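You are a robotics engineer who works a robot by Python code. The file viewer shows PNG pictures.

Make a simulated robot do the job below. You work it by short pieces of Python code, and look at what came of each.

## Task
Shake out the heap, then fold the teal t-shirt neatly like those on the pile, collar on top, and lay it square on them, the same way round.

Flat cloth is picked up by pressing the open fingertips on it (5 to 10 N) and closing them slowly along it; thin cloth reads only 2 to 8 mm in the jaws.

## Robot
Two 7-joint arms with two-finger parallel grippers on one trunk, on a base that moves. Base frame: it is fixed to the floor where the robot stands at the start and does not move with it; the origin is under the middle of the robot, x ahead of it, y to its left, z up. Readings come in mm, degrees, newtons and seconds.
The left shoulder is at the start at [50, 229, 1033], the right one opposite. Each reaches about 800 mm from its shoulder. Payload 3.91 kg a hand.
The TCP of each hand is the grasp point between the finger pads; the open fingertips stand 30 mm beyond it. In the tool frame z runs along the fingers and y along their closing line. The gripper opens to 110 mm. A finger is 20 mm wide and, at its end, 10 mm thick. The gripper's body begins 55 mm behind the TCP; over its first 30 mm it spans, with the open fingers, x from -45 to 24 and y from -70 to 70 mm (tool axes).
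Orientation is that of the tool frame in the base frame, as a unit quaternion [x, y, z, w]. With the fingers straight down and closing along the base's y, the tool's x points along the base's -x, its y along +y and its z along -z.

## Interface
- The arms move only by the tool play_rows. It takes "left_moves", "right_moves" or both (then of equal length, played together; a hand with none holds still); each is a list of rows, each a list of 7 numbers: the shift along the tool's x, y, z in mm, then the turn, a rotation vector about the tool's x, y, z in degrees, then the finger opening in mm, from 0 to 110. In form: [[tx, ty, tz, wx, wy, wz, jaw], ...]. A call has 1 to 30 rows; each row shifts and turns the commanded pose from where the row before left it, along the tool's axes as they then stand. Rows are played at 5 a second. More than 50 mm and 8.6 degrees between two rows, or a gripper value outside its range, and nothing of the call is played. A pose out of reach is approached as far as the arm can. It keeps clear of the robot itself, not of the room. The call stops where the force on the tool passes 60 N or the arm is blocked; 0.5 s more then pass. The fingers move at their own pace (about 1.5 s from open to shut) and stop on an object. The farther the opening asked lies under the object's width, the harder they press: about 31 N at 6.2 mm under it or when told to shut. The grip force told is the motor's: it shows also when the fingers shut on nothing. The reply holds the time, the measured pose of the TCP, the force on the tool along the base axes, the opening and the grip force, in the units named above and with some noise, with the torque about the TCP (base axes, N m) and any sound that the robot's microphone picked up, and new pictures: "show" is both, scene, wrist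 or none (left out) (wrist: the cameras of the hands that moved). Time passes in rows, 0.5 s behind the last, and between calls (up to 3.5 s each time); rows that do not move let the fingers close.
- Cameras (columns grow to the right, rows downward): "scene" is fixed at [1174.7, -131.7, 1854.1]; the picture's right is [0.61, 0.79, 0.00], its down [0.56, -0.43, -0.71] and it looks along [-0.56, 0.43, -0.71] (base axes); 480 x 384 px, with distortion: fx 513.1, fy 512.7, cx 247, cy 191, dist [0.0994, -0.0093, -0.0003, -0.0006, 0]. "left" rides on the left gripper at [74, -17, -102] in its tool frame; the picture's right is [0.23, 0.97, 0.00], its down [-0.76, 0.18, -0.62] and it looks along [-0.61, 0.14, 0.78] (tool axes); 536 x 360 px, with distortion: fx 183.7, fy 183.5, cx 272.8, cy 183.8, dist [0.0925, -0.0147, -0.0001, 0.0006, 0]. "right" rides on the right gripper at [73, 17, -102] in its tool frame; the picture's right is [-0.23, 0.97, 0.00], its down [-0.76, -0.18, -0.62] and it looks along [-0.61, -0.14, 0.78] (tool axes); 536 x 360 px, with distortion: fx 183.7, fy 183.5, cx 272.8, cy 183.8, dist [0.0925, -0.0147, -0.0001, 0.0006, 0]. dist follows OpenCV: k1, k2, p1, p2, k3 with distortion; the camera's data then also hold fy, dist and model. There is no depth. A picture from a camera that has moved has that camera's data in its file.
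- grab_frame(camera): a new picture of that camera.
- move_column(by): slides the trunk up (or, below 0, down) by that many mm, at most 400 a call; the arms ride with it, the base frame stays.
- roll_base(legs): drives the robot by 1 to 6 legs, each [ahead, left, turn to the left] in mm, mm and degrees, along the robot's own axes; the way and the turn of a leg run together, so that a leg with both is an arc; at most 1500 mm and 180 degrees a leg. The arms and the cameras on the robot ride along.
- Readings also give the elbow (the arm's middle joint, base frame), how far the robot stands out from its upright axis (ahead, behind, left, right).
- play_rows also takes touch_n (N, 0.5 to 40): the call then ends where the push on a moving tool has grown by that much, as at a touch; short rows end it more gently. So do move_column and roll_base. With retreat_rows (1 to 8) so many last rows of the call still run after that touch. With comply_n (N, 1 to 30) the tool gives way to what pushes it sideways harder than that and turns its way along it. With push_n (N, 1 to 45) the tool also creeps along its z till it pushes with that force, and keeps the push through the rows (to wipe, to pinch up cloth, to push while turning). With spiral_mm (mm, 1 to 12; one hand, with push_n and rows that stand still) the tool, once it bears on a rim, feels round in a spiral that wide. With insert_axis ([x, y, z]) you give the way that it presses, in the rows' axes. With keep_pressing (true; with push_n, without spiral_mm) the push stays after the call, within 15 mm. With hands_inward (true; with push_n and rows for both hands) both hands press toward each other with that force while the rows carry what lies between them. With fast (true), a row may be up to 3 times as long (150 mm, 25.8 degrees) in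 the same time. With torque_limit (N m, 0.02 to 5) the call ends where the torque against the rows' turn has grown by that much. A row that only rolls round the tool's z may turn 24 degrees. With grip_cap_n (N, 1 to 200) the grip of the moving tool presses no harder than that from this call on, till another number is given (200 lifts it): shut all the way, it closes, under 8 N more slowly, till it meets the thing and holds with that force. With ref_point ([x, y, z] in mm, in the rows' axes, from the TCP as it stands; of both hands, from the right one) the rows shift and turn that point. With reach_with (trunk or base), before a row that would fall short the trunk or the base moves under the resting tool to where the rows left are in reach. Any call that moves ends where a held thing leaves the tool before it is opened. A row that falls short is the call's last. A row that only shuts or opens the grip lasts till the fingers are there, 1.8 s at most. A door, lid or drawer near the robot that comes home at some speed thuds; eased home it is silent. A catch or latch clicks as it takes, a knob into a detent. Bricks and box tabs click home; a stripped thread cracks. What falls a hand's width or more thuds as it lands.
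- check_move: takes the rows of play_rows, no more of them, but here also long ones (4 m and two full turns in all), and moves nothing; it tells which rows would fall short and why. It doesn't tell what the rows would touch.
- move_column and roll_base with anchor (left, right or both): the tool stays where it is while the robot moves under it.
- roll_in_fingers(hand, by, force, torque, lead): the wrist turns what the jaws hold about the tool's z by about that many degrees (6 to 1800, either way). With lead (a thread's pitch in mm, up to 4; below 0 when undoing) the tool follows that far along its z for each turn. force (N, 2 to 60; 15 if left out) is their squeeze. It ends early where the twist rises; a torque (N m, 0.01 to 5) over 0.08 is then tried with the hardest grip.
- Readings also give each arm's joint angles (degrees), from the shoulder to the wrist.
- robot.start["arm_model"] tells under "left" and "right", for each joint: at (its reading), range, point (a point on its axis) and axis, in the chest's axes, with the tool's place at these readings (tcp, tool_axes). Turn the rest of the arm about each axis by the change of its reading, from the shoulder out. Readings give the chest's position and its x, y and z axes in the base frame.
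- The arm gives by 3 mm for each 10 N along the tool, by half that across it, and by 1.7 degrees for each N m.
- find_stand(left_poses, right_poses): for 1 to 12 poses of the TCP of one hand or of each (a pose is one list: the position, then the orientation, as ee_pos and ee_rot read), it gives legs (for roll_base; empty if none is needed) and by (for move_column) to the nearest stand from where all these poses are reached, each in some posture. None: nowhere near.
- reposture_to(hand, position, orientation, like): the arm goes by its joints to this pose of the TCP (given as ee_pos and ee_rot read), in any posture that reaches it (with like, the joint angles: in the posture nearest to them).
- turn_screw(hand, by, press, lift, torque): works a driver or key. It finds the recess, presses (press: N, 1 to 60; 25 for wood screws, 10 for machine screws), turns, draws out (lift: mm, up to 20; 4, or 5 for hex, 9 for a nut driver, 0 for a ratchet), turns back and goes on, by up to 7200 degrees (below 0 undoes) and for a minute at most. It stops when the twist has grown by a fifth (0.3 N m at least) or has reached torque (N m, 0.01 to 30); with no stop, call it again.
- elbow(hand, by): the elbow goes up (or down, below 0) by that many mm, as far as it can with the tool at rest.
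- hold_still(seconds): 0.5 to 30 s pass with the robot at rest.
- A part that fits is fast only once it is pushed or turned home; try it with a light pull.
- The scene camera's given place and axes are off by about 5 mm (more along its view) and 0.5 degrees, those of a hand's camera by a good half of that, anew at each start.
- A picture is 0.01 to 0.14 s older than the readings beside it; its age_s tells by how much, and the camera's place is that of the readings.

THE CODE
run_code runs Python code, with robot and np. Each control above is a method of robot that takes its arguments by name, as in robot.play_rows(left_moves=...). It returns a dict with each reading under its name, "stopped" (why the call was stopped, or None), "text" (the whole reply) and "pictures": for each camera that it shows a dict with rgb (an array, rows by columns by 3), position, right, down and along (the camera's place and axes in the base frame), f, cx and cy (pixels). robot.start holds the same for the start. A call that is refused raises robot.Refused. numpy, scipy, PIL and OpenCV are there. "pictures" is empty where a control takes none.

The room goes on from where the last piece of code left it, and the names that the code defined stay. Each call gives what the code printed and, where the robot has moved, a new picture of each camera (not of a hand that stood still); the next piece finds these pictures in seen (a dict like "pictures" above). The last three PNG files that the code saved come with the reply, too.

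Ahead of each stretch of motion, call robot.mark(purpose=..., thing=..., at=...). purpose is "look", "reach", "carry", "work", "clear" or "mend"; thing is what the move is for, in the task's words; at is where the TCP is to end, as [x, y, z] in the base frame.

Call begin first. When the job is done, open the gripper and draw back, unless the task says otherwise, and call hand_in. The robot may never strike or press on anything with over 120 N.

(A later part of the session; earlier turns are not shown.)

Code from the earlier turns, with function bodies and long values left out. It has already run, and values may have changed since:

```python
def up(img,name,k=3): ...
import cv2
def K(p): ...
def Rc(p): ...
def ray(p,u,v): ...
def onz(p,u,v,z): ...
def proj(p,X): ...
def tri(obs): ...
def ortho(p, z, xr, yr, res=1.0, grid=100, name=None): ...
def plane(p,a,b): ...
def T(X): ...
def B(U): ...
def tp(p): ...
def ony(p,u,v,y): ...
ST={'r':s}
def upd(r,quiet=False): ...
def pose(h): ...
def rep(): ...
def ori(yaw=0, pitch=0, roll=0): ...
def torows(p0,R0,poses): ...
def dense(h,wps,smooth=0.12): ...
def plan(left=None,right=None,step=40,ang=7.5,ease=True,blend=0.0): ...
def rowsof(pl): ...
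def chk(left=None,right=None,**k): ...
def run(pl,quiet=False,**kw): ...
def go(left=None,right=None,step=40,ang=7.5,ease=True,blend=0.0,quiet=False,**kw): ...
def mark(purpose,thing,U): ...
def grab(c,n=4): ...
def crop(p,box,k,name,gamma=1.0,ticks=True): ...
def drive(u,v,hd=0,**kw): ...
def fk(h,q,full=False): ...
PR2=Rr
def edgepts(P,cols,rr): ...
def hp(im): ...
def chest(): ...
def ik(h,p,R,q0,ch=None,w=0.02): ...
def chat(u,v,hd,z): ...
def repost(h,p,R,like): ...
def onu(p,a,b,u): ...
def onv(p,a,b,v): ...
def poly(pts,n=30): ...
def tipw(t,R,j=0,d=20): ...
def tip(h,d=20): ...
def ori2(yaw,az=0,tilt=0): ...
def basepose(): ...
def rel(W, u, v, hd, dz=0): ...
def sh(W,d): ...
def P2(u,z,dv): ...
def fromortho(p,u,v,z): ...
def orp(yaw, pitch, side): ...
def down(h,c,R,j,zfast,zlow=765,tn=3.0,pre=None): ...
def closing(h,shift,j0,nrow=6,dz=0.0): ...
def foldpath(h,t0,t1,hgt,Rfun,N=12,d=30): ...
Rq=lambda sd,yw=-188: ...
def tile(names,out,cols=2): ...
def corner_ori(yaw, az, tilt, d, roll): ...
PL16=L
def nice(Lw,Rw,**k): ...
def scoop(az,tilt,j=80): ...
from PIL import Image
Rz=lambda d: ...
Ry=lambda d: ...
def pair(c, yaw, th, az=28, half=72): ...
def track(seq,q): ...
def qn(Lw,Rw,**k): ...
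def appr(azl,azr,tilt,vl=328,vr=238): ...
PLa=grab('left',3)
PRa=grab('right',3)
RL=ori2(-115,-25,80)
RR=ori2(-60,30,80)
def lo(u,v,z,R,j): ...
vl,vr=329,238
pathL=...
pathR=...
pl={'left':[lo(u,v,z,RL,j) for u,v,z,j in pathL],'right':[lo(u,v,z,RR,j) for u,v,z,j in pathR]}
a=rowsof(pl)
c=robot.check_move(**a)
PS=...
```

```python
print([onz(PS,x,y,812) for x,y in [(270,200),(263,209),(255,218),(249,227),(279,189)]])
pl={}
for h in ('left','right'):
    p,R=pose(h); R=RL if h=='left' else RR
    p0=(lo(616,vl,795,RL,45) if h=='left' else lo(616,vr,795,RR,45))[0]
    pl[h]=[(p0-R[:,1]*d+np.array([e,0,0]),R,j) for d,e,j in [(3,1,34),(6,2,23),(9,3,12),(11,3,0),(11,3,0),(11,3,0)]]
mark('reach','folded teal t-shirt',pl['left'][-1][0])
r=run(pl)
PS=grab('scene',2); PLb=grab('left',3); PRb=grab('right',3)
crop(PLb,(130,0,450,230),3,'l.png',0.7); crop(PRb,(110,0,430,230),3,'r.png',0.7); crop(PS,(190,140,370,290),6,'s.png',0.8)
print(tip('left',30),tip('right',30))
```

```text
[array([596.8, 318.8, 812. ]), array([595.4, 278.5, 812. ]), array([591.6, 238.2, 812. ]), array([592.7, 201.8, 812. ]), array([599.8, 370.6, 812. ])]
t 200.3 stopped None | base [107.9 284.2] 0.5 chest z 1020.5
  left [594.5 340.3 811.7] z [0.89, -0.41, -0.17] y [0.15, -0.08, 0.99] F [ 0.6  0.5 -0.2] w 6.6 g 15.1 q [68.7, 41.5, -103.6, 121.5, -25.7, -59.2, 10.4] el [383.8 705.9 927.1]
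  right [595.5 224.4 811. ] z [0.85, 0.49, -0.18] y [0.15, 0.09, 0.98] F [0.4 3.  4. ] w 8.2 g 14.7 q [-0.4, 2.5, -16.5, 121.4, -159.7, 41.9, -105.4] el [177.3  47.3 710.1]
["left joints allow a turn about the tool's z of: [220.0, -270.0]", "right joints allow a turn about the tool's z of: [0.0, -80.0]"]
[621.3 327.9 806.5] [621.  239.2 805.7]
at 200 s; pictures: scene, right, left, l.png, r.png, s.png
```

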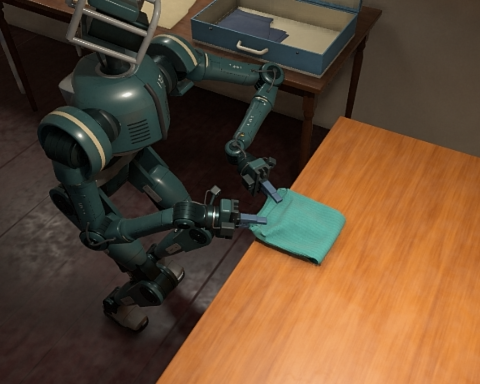

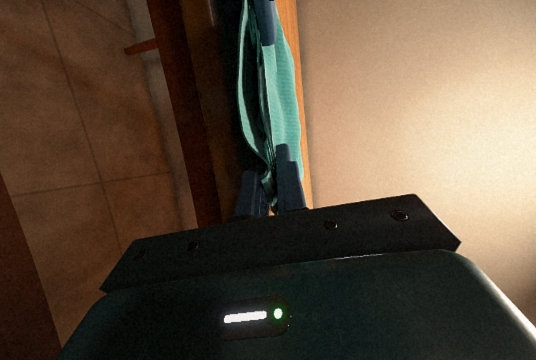

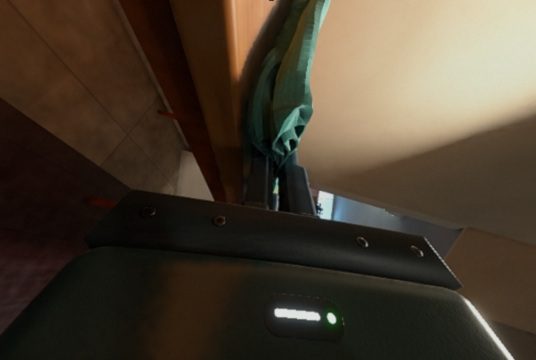

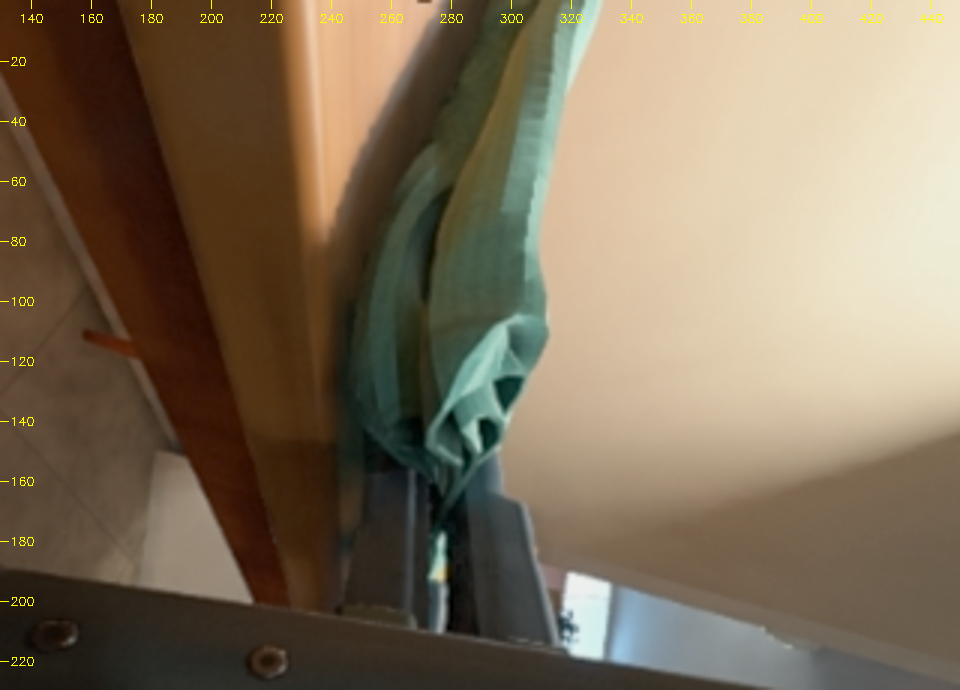

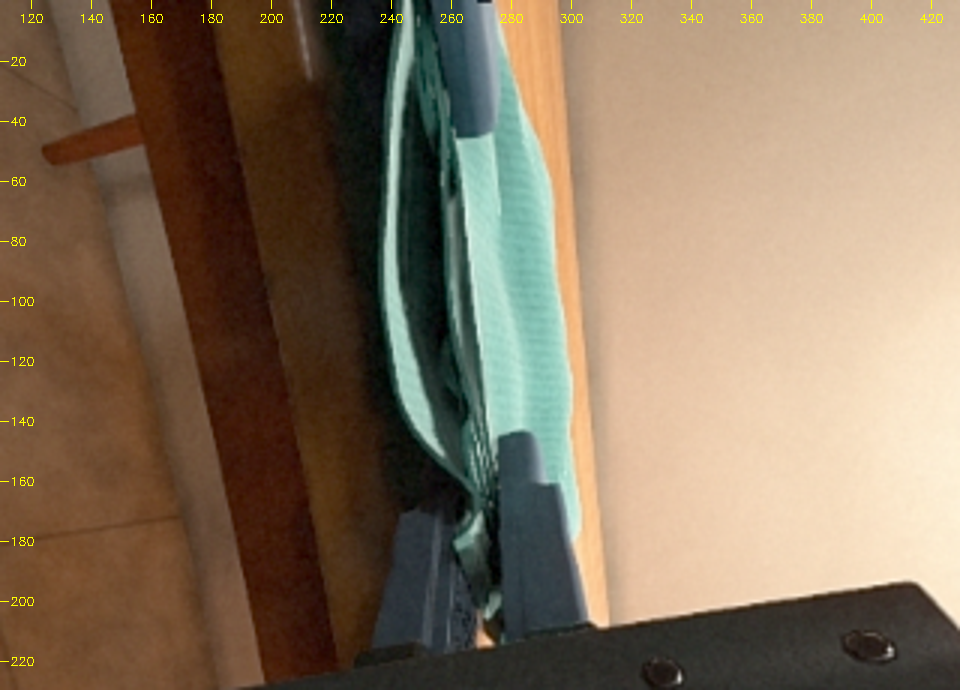

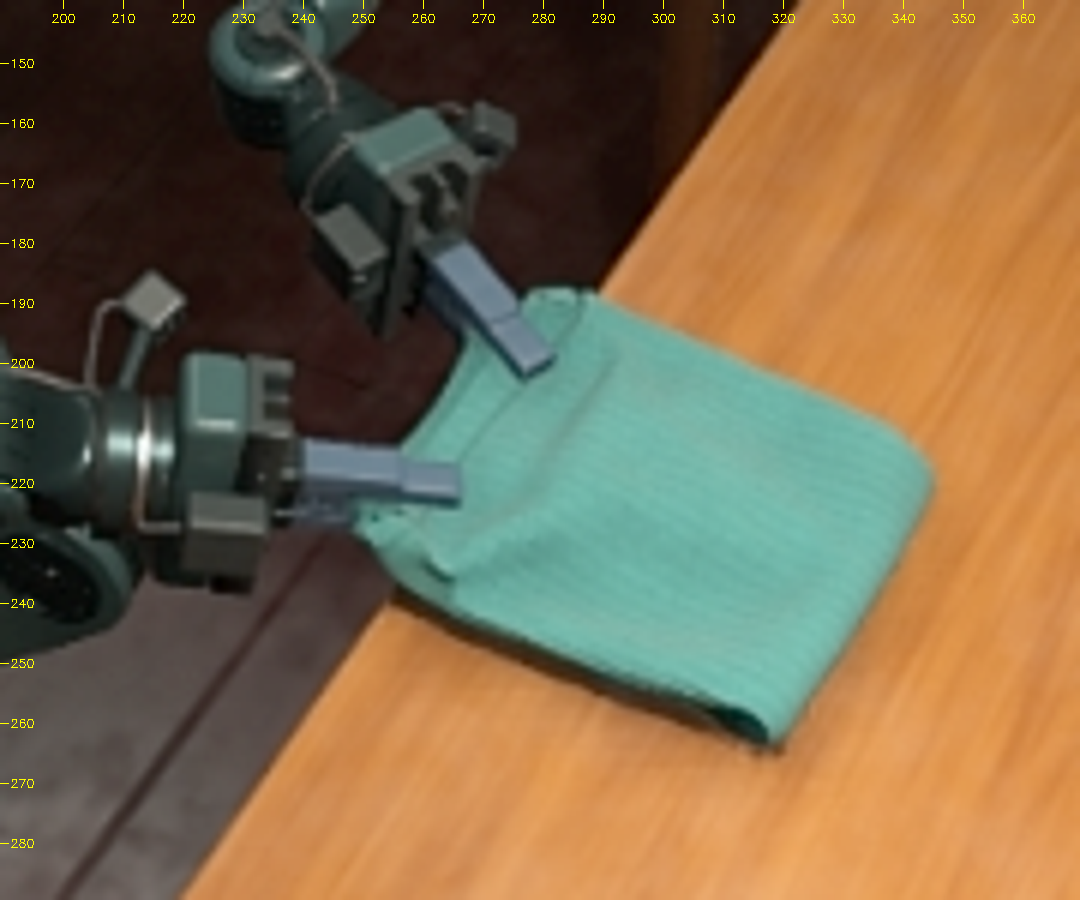

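```python
G={}
tl,tr=tip('left',30),tip('right',30); cm=(tl+tr)/2
G['left']=(tl-cm,RL); G['right']=(tr-cm,RR)
def pw(c,yaw,th,j=0):
    Q=Rz(yaw)@Ry(th-10)
    return tuple(tipw(np.array(c,float)+Q@G[h][0],Q@G[h][1],j,30) for h in ('left','right'))
def path(L):
    W=[pw(*a) for a in L]; return [w[0] for w in W],[w[1] for w in W]
def bodyp(st,a,l,z): return np.array([st[0],st[1],0])+Rz(st[2])@[a,l,z]
s0=(108,284.2,0.5)
lift=[([632,284,870],0,35),([640,290,940],0,60),([620,310,1005],-5,84)]
print(qn(*path(lift)))
for a,l in ((330,290),(360,250),(400,250),(290,320)):
    L=lift+[(bodyp(s0,(a+512)/2,l/2+20,1010),-22,90),(bodyp(s0,a,l,1010),-39.5,90)]
    print(a,l,qn(*path(L)))
```

```text
every row is in reach
330 290 every row is in reach
360 250 every row is in reach
400 250 every row is in reach
290 320 right hand would fall short: row 21 (row 21: the arm would meet the robot's body; short by 11.0 mm and 1.0 degrees; no clear posture reaches the last pose from here; it does with the base 0.0 mm ahead and 100.0 to the left; it doe
at 200 s; pictures: scene
```

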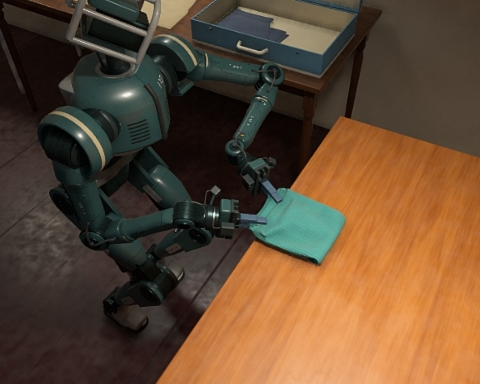

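```python
def lay(thf,vf=-262,uc=788):
    return [([uc,vf,1075],-90,90),([uc,vf,1030],-90,90),([uc,vf-70,985],-90,90+(thf-90)*.4),([uc,vf-140,920],-90,90+(thf-90)*.8),([uc,vf-190,856],-90,thf),([uc,vf-270,890],-90,thf),([uc,vf-280,960],-90,thf-15)]
for st in [(360,-230,-50),(360,-190,-55),(360,-150,-60),(360,-230,-42),(360,-280,-38),(360,-120,-70)]:
  for dz in (70,):
    for thf in (125,):
        Lw,Rw=path(lay(thf)); Lw=rel(Lw,*st,dz); Rw=rel(Rw,*st,dz)
        l0,r0=path(lift)
        print(st,dz,thf,qn(l0+Lw,r0+Rw))
```

```text
(360, -230, -50) 70 125 left hand would fall short: row 27, 28, 29 (row 27: joint 3, 6 at its end (1 is at the shoulder); short by 26.0 mm and 0.0 degrees; another posture of the arm reaches the last pose; with reach_with the robot looks for a place from
(360, -190, -55) 70 125 left hand would fall short: row 27, 28, 29, 30 (row 27: joint 3, 6 at its end (1 is at the shoulder); short by 41.0 mm and 0.0 degrees; no clear posture reaches the last pose from here; it does with the base 100.0 mm ahead and 0.0
(360, -150, -60) 70 125 left hand would fall short: row 26, 27, 28, 29, 30 (row 26: joint 3, 6 at its end (1 is at the shoulder); short by 17.0 mm and 1.0 degrees; no clear posture reaches the last pose from here; it does with the base 100.0 mm ahead and
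(360, -230, -42) 70 125 left hand would fall short: row 26, 27, 28, 29, 30 (row 26: joint 3, 6 at its end (1 is at the shoulder); short by 26.0 mm and 1.0 degrees; no clear posture reaches the last pose from here; it does with the base 100.0 mm ahead and
(360, -280, -38) 70 125 left hand would fall short: row 27, 28, 29, 30 (row 27: joint 3, 6 at its end (1 is at the shoulder); short by 40.0 mm and 0.0 degrees; no clear posture reaches the last pose from here; it does with the base 100.0 mm ahead and 0.0
(360, -120, -70) 70 125 left hand would fall short: row 19, 27, 28, 29, 30 (row 19: joint 1, 6 at its end (1 is at the shoulder); short by 9.0 mm and 0.0 degrees; no clear posture reaches the last pose from here; it does with the base 100.0 mm ahead and
at 200 s; pictures: scene
```

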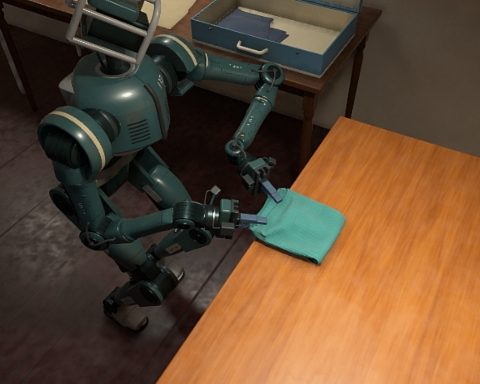

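```python
def lay(thf,vf=-262,uc=788):
    return [([uc,vf,1075],-90,90),([uc,vf,1030],-90,90),([uc,vf-70,985],-90,90+(thf-90)*.4),([uc,vf-140,920],-90,90+(thf-90)*.8),([uc,vf-190,856],-90,thf),([uc,vf-270,875],-90,thf-28),([uc,vf-280,960],-90,90)]
for st in [(360,-230,-50),(360,-260,-50),(360,-260,-45),(360,-230,-55),(375,-240,-50)]:
  for dz in (50,110):
    for thf in (125,135):
        Lw,Rw=path(lay(thf)); Lw=rel(Lw,*st,dz); Rw=rel(Rw,*st,dz)
        l0,r0=path(lift)
        print(st,dz,thf,qn(l0+Lw,r0+Rw)[:140])
```

```text
(360, -230, -50) 50 125 every row is in reach
(360, -230, -50) 50 135 left hand would fall short: row 25 (row 25: joint 3, 6 at its end (1 is at the shoulder); short by 11.0 mm and 1.0 degrees; another posture 
(360, -230, -50) 110 125 every row is in reach
(360, -230, -50) 110 135 every row is in reach
(360, -260, -50) 50 125 right hand would fall short: row 18 (row 18: the arm would meet the robot's body; short by 25.0 mm and 2.0 degrees; another posture of the a
(360, -260, -50) 50 135 right hand would fall short: row 18 (row 18: the arm would meet the robot's body; short by 27.0 mm and 2.0 degrees; another posture of the a
(360, -260, -50) 110 125 right hand would fall short: row 18 (row 18: joint 2 at its end (1 is at the shoulder); short by 20.0 mm and 1.0 degrees; another posture of
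(360, -260, -50) 110 135 right hand would fall short: row 18 (row 18: the arm would meet the robot's body; short by 23.0 mm and 1.0 degrees; another posture of the a
(360, -260, -45) 50 125 every row is in reach
(360, -260, -45) 50 135 every row is in reach
(360, -260, -45) 110 125 every row is in reach
(360, -260, -45) 110 135 every row is in reach
(360, -230, -55) 50 125 right hand would fall short: row 18 (row 18: the arm would meet the robot's body; short by 19.0 mm and 1.0 degrees; another posture of the a
(360, -230, -55) 50 135 right hand would fall short: row 18 (row 18: the arm would meet the robot's body; short by 22.0 mm and 1.0 degrees; another posture of the a
(360, -230, -55) 110 125 right hand would fall short: row 18 (row 18: the arm would meet the robot's body; short by 15.0 mm and 1.0 degrees; another posture of the a
(360, -230, -55) 110 135 right hand would fall short: row 18 (row 18: the arm would meet the robot's body; short by 17.0 mm and 1.0 degrees; another posture of the a
(375, -240, -50) 50 125 every row is in reach
(375, -240, -50) 50 135 every row is in reach
(375, -240, -50) 110 125 every row is in reach
(375, -240, -50) 110 135 every row is in reach
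at 200 s; pictures: scene
```

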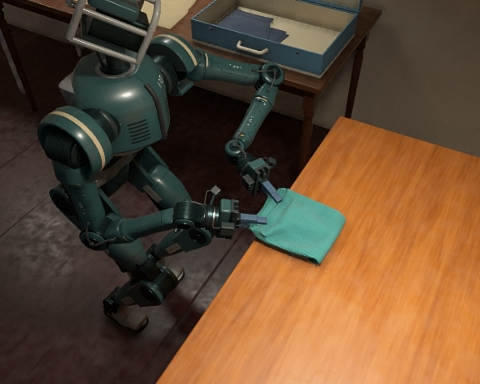

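```python
Image.fromarray(PR2['rgb']).resize((1072,720),Image.LANCZOS).save('r.png')
ortho(PR2,835,(620,980),(-560,-200),0.4,50,'o.png')
im=np.clip((PL16['rgb']/255.)**0.55*255,0,255).astype(np.uint8); im=np.array(Image.fromarray(im).resize((1072,720),Image.LANCZOS))
pts=[np.array(proj(PL16,[360+300*np.cos(a),-250+300*np.sin(a),0])).ravel()[:2] for a in np.linspace(0,2*np.pi,60)]
cv2.polylines(im,[((np.array(pts)+.5)*2).astype(np.int32)],True,(255,255,0),1)
Image.fromarray(im).save('l.png')
```

```text
at 200 s; pictures: r.png, o.png, l.png
```

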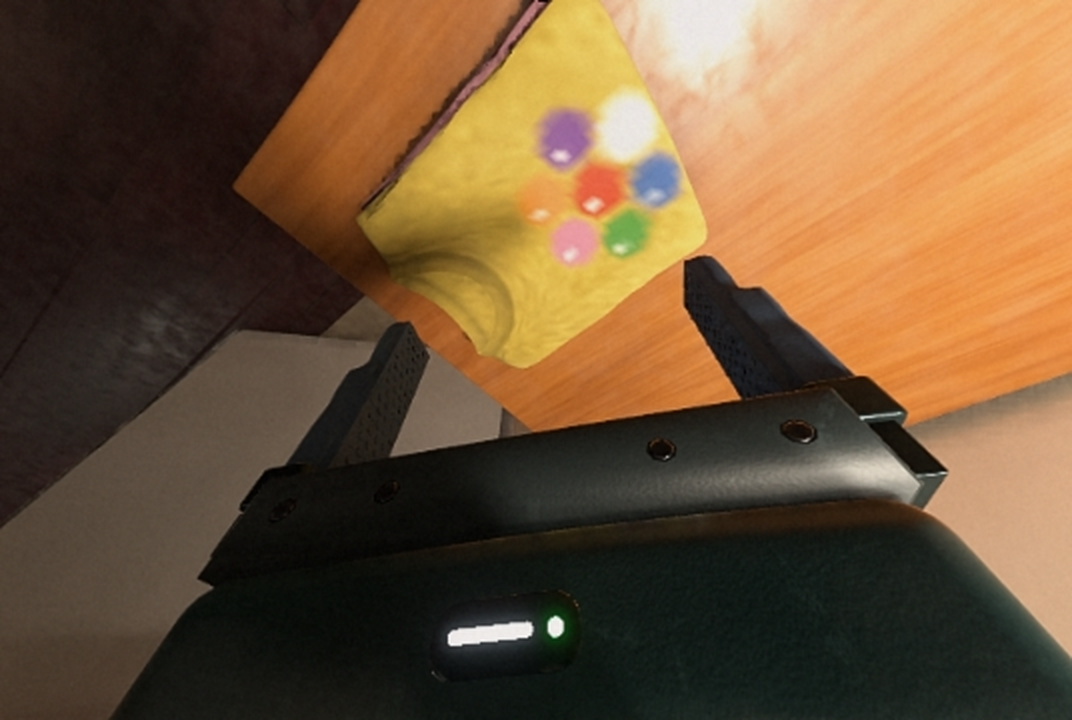

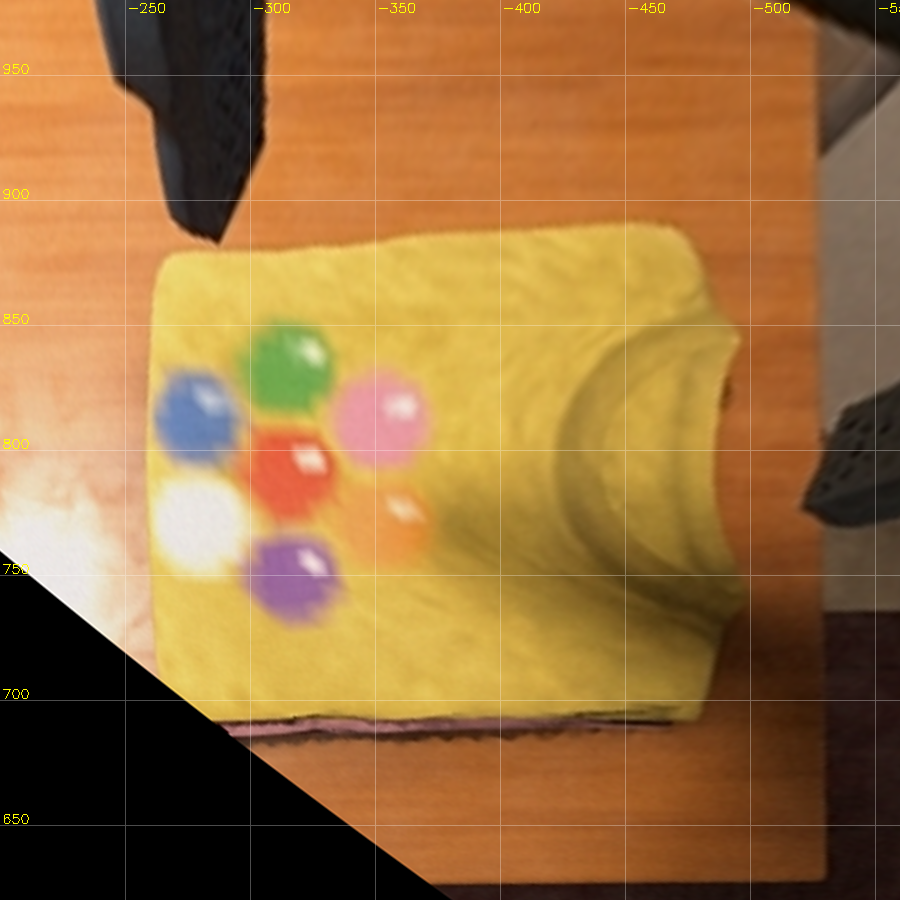

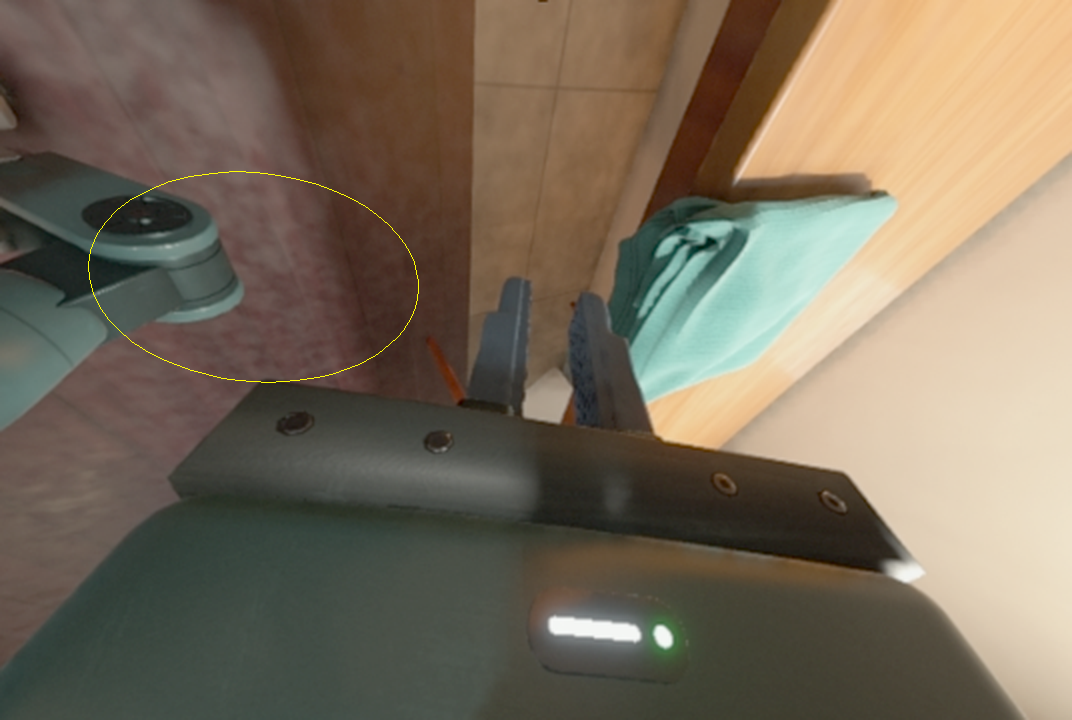

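```python
lift=[([634,284,860],0,32),([655,286,930],0,58),([660,290,985],0,78),([650,296,1015],-3,88)]
Lw,Rw=path(lift)
if nice(Lw,Rw,step=22,ang=6):
    mark('carry','folded teal t-shirt',Lw[-1][0])
    r=go(Lw,Rw,step=22,ang=6,blend=0.8)
    PS=grab('scene',2); PLb=grab('left',3); PRb=grab('right',3)
    crop(PLb,(110,0,430,230),3,'l.png',0.7); crop(PRb,(110,0,430,230),3,'r.png',0.7); crop(PS,(190,60,370,250),5,'s.png',0.8)
```

```text
every row is in reach
t 204.2 stopped None | base [107.9 284.2] 0.5 chest z 1020.1
  left [ 652.7  353.9 1042.6] z [-0.0, -0.42, -0.91] y [0.99, -0.12, 0.06] F [-0.1 -0.5 -0.3] w 6.6 g 15.3 q [110.7, 22.8, -88.4, 64.4, 121.2, -89.1, -51.6] el [ 432.  617. 1124.]
  right [ 645.8  235.6 1041.2] z [0.03, 0.49, -0.87] y [1.0, 0.04, 0.06] F [ 0.2  1.2 -0.3] w 8.2 g 14.8 q [81.3, 8.4, -30.1, 70.6, -105.9, 115.1, -39.5] el [467.7  21.5 990.9]
["left joints allow a turn about the tool's z of: [120.0, -240.0]", "right joints allow a turn about the tool's z of: [210.0, -130.0]"]
at 205 s; pictures: scene, right, left, l.png, r.png, s.png
```

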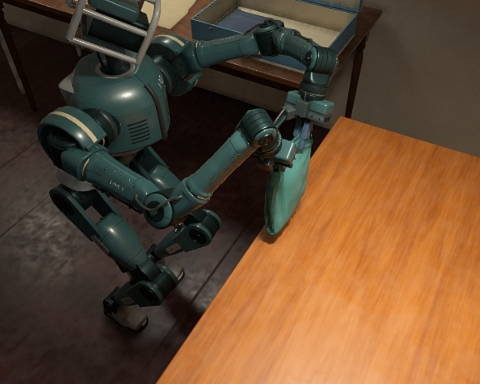

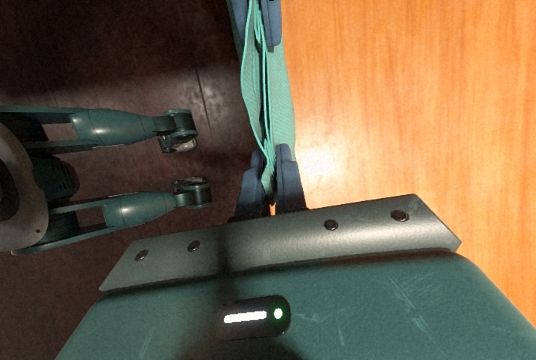

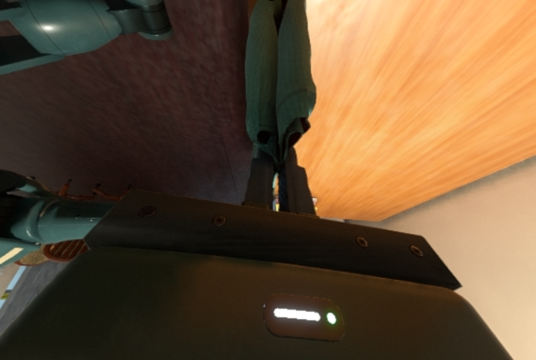

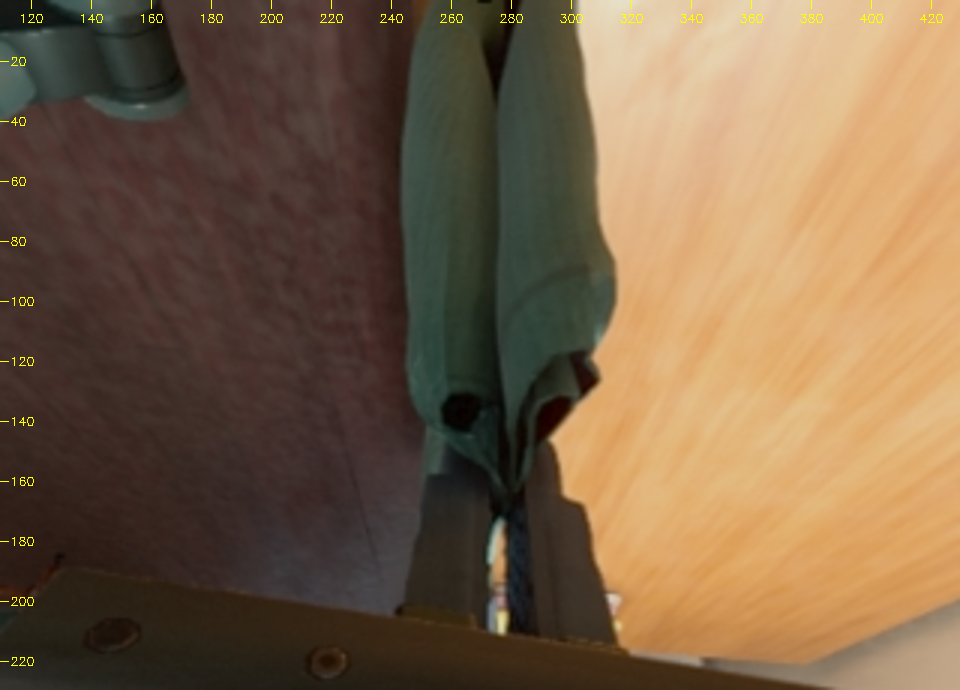

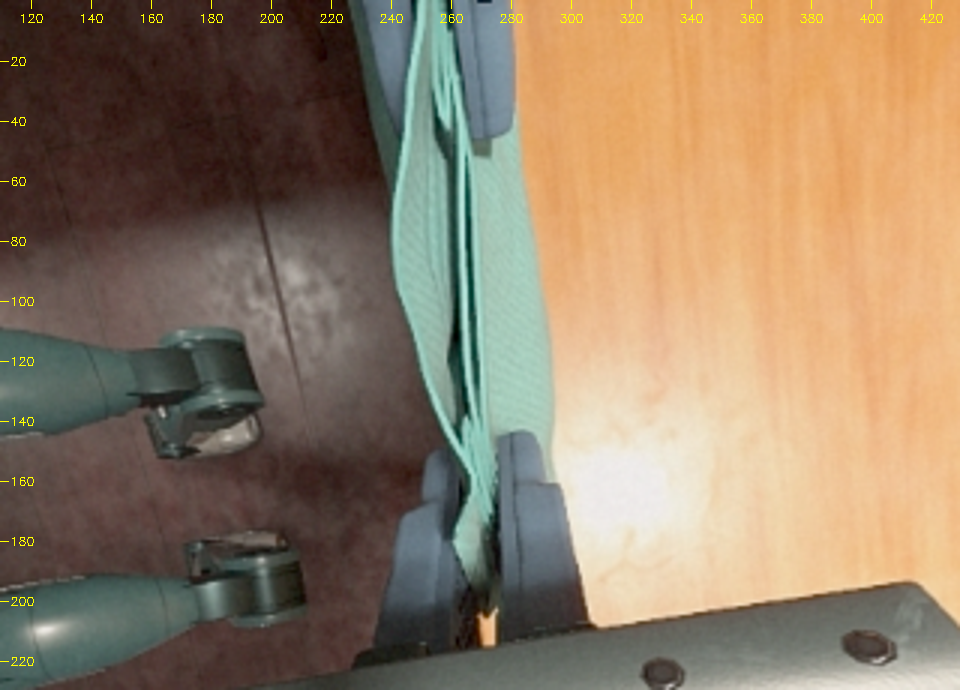

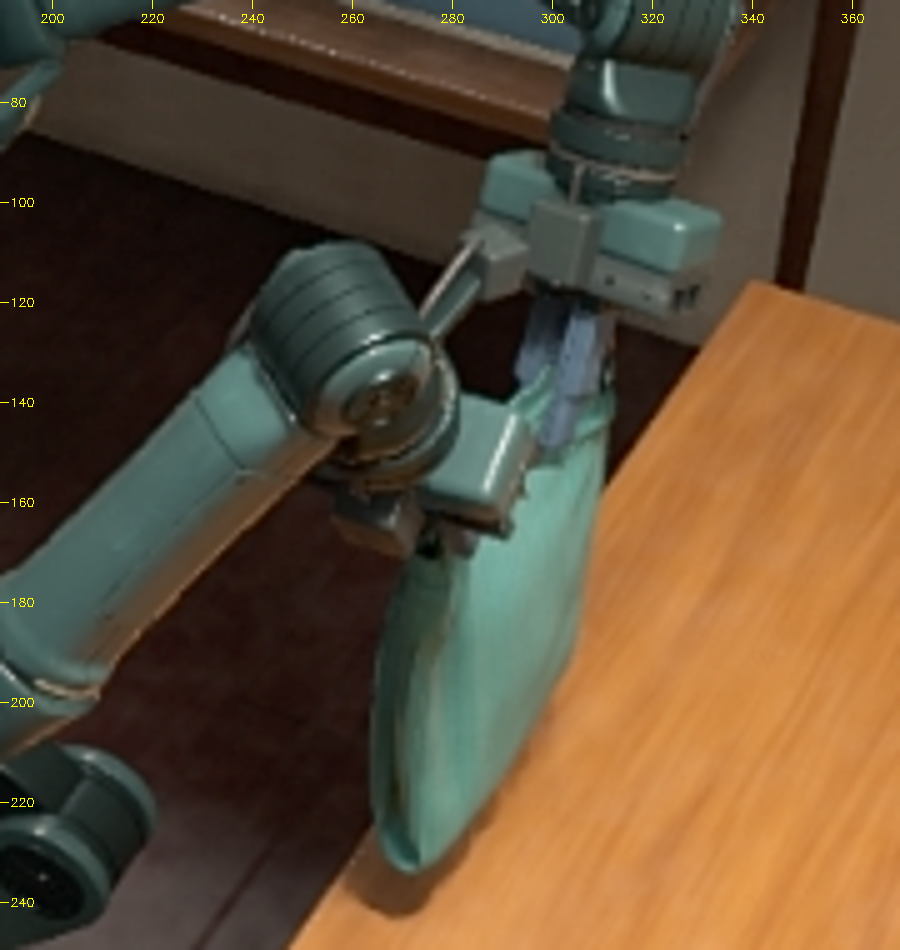

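```python
print('bottom near corner',[onv(PS,271,233,v) for v in (195,205)], 'far',[onv(PS,303,192,v) for v in (380,390)])
print('basket',[onz(PLb,x,y,0) for x,y in [(65,245),(85,240),(45,250),(70,185),(110,190),(20,275)]])
crop(PLb,(0,150,160,330),5,'l.png',0.6)
print(ST['r']['stands out'])
```

```text
bottom near corner [array([661.3, 195. , 832.9]), array([656.8, 205. , 820. ])] far [array([669.9, 380. , 825.1]), array([666.3, 390. , 814.6])]
basket [array([-7012.6, -8512.4,     0. ]), array([-5300.7, -7093.1,     0. ]), array([ -9374.1, -10470.7,      0. ]), array([-1959.1, -2203.6,     0. ]), array([-1539.9, -2298.6,     0. ]), array([-224855.1, -236927.6,       0. ])]
[600.0, 300.0, 390.0, 330.0]
at 205 s; pictures: l.png
```

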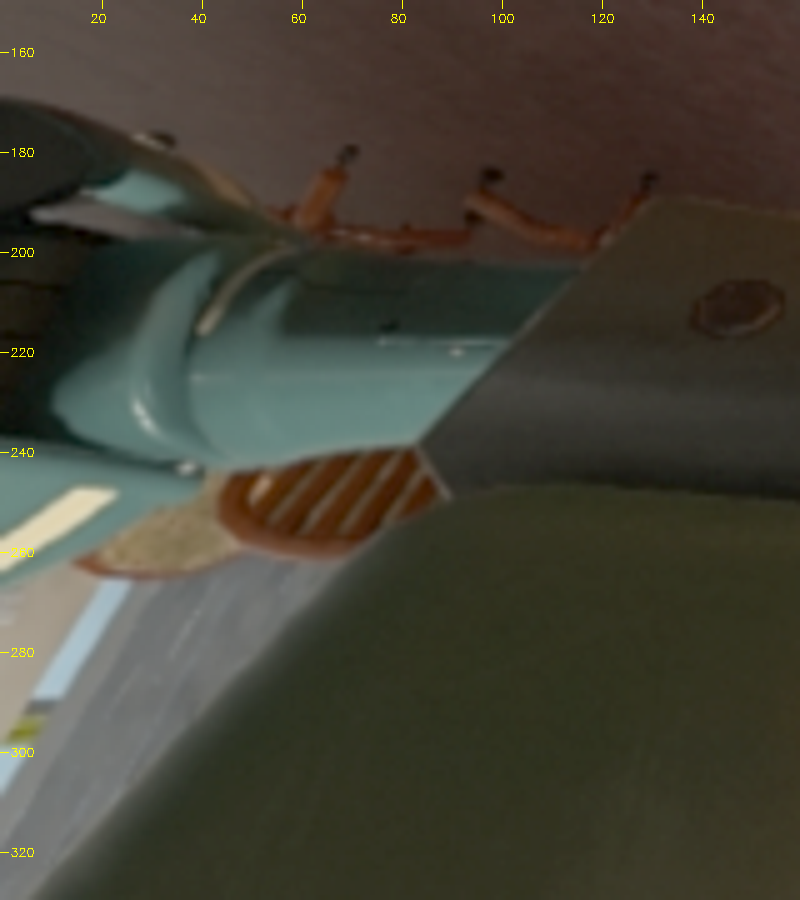

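```python
L=[(bodyp(s0,470,130,1012),-22,90),(bodyp(s0,360,255,1008),-44.5,90)]
Lw,Rw=path(L)
st=(360,-245,-45)
l2,r2=path(lay(130)); print(qn(Lw+rel(l2,*st,75),Rw+rel(r2,*st,75)))
if nice(Lw,Rw,step=28,ang=6):
    mark('carry','folded teal t-shirt',[830,-320,1110])
    r=go(Lw,Rw,step=28,ang=6,blend=0.8)
    if not r['stopped']:
        r=upd(robot.move_column(by=75))
        PS=grab('scene',1); Image.fromarray(PS['rgb']).resize((960,768),Image.LANCZOS).save('s.png')
        print(ST['r']['stands out'])
```

```text
every row is in reach
every row is in reach
t 208.1 stopped None | base [107.9 284.2] 0.5 chest z 1020.3
  left [ 507.4  582.8 1035.1] z [-0.3, -0.29, -0.91] y [0.66, -0.75, 0.02] F [-0.7 -0.4 -0.6] w 6.6 g 15.1 q [115.3, 58.6, -90.9, 88.6, 129.8, -115.0, -96.4] el [ 319.   768.9 1096.2]
  right [ 425.6  502.1 1034.3] z [0.33, 0.37, -0.87] y [0.77, -0.64, 0.02] F [ 1.   0.4 -0.2] w 8.2 g 14.6 q [105.4, -15.5, -68.1, 88.7, -100.5, 92.1, 54.5] el [ 441.   157.9 1105.1]
["left joints allow a turn about the tool's z of: [70.0, -290.0]", "right joints allow a turn about the tool's z of: [120.0, -220.0]"]
t 209.7 stopped None | base [107.9 284.2] 0.5 chest z 1094.6
  left [ 507.5  583.  1109.6] z [-0.31, -0.29, -0.91] y [0.66, -0.75, 0.02] F [-1.  -0.1 -0.7] w 6.6 g 14.6 q [115.8, 58.6, -91.5, 88.5, 130.0, -114.9, -96.6] el [ 318.7  768.9 1171.9]
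  right [ 425.6  502.1 1108.9] z [0.33, 0.37, -0.87] y [0.77, -0.64, 0.02] F [0.9 0.6 0. ] w 8.2 g 13.8 q [105.4, -15.6, -68.1, 88.7, -100.5, 92.1, 54.8] el [ 440.8  158.2 1180. ]
[520.0, 300.0, 540.0, 300.0]
at 210 s; pictures: scene, right, left, s.png
```

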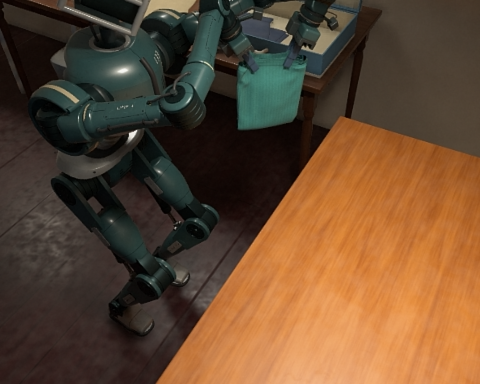

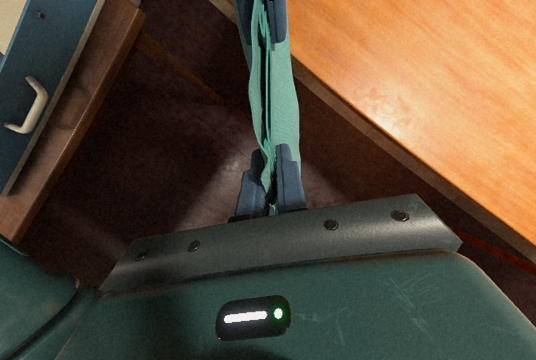

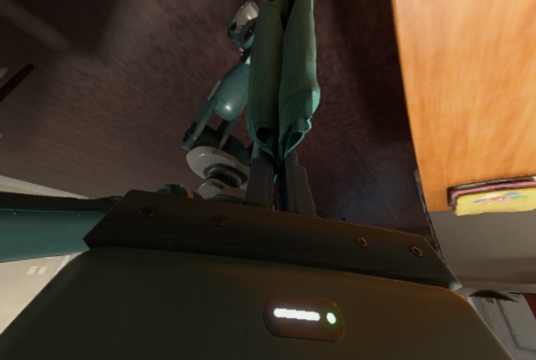

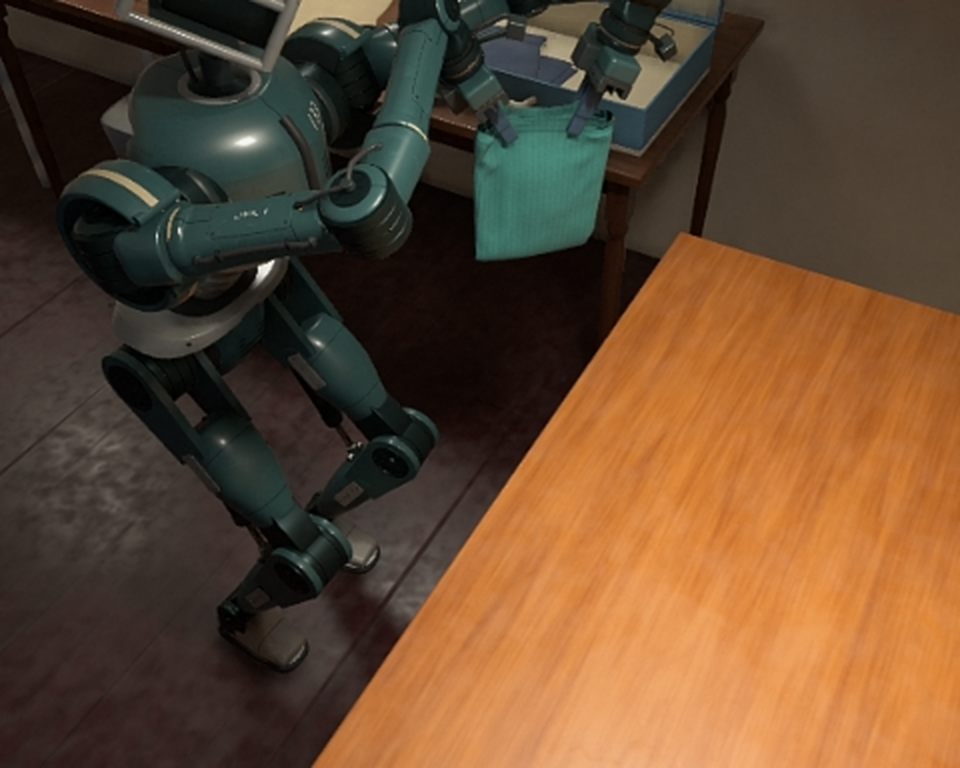

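```python
PS17=grab('scene',4); crop(PS17,(215,25,325,140),8,'s.png',0.7)
c=(tip('left',30)+tip('right',30))/2; Q=Rz(-44.5)
ws=np.arange(130,-130,-0.4); zs=np.arange(90,-230,-0.4); W,Z=np.meshgrid(ws,zs)
P=c+W.ravel()[:,None]*Q[:,1]+Z.ravel()[:,None]*np.array([0,0,1.])+8*Q[:,0]
uv=proj(PS17,P).astype(np.float32); im=cv2.remap(PS17['rgb'],uv[:,0].reshape(W.shape),uv[:,1].reshape(W.shape),cv2.INTER_CUBIC)
im=np.ascontiguousarray(np.clip((im/255.)**0.7*255,0,255).astype(np.uint8))
for w in range(-100,101,50): x=int((130-w)/.4); cv2.line(im,(x,0),(x,800),(255,255,255),1); cv2.putText(im,str(w),(x+2,12),0,.45,(255,255,0),1)
for z in range(-200,51,50): y=int((90-z)/.4); cv2.line(im,(0,y),(650,y),(255,255,255),1); cv2.putText(im,str(z),(2,y-2),0,.45,(255,255,0),1)
Image.fromarray(im).save('o.png')
mark('carry','folded teal t-shirt',[835,-320,1110])
r=drive(360,-245,-45)
PLc=grab('left',3); PRc=grab('right',3)
print(tip('left',30),tip('right',30))
```

```text
t 214.6 stopped None | base [ 360.5 -253.9] -46.4 chest z 1094.5
  left [ 848.3 -335.6 1110.4] z [-0.42, 0.02, -0.91] y [-0.09, -1.0, 0.02] F [-0.8  0.8 -0.8] w 6.6 g 15.2 q [115.9, 58.5, -91.5, 88.4, 130.1, -115.0, -96.5] el [ 853.   -71.9 1172. ]
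  right [ 732.6 -331.5 1109.7] z [0.49, 0.01, -0.87] y [0.06, -1.0, 0.02] F [ 1.1  0.1 -0.4] w 8.2 g 14.2 q [105.5, -15.5, -68.0, 88.8, -100.4, 92.2, 54.8] el [ 494.4 -579.8 1180.1]
[ 835.7 -334.9 1083.2] [ 747.3 -331.2 1083.6]
at 215 s; pictures: scene, right, left, s.png, o.png
```

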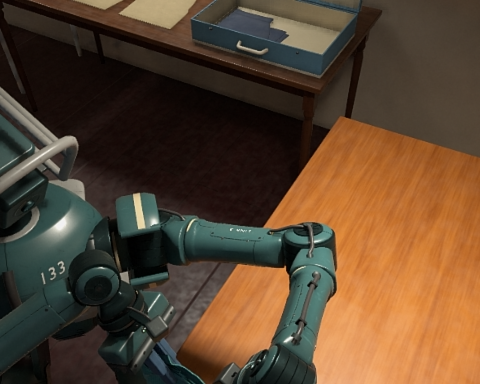

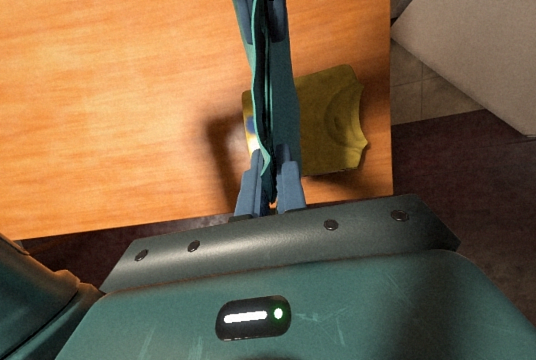

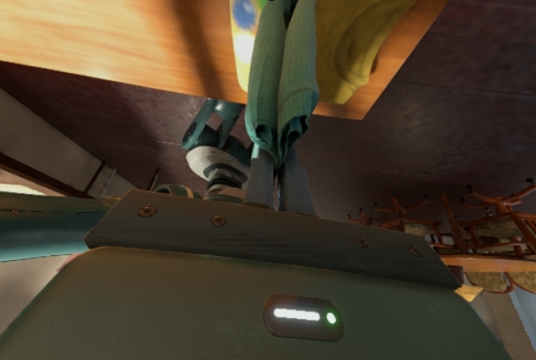

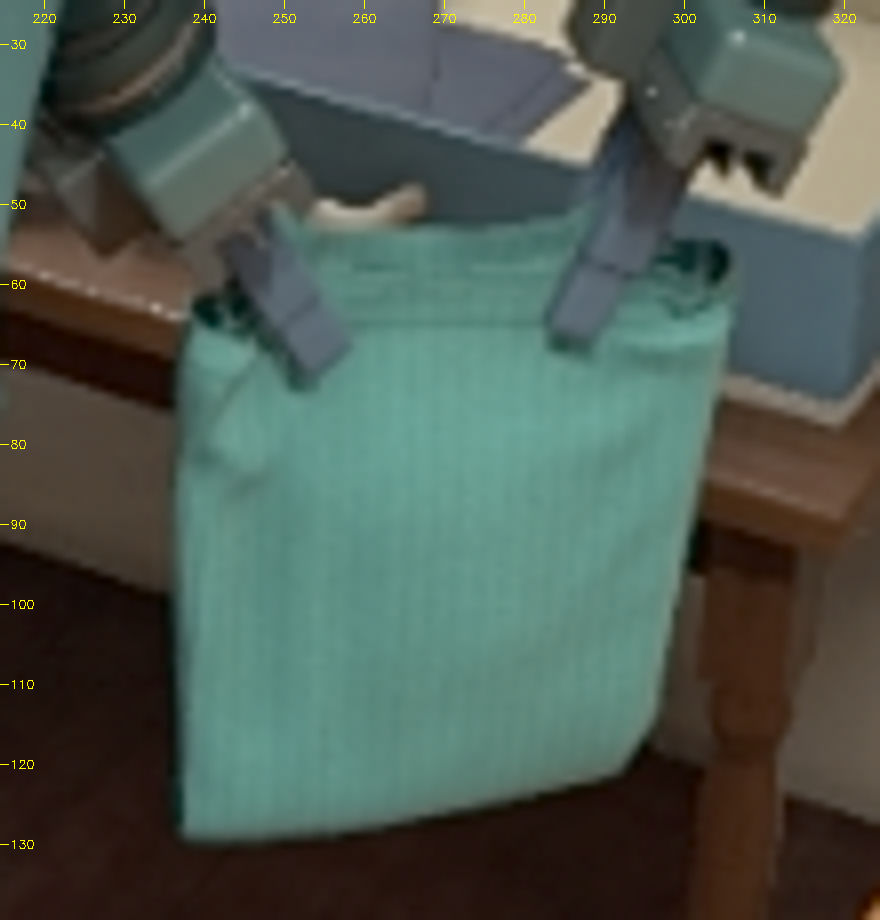

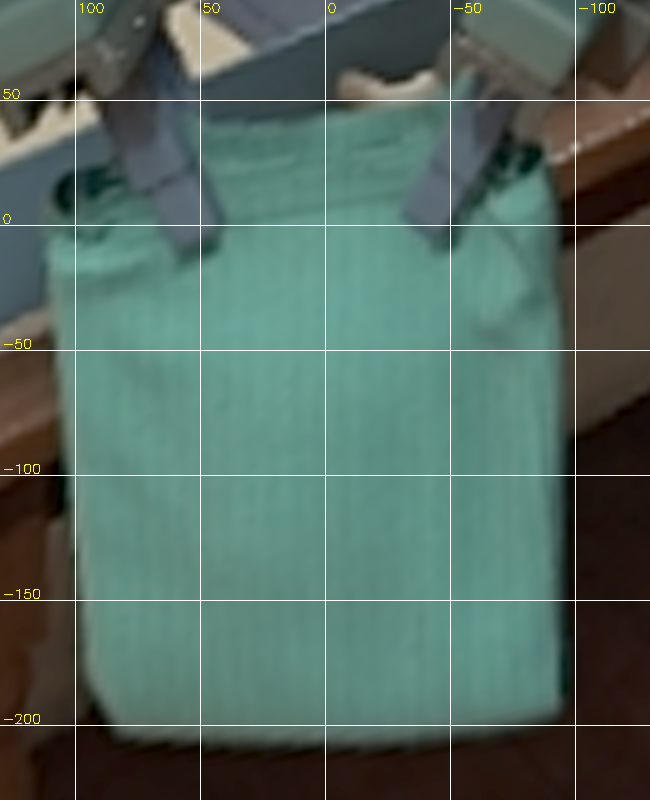

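```python
crop(PRc,(225,45,405,205),6,'r.png',0.6); crop(PLc,(210,0,450,130),4,'l.png',0.6)
a=ortho(PRc,835,(640,940),(-540,-220),0.6,50); b=ortho(PLc,835,(640,940),(-540,-220),0.6,50)
Image.fromarray(np.clip((np.hstack([a,b])/255.)**0.7*255,0,255).astype(np.uint8)).save('o.png')
print(PRc['position'],PLc['position'])
```

```text
[ 746.3 -346.3 1236.2] [ 959.2 -329.  1171.8]
at 215 s; pictures: r.png, l.png, o.png
```

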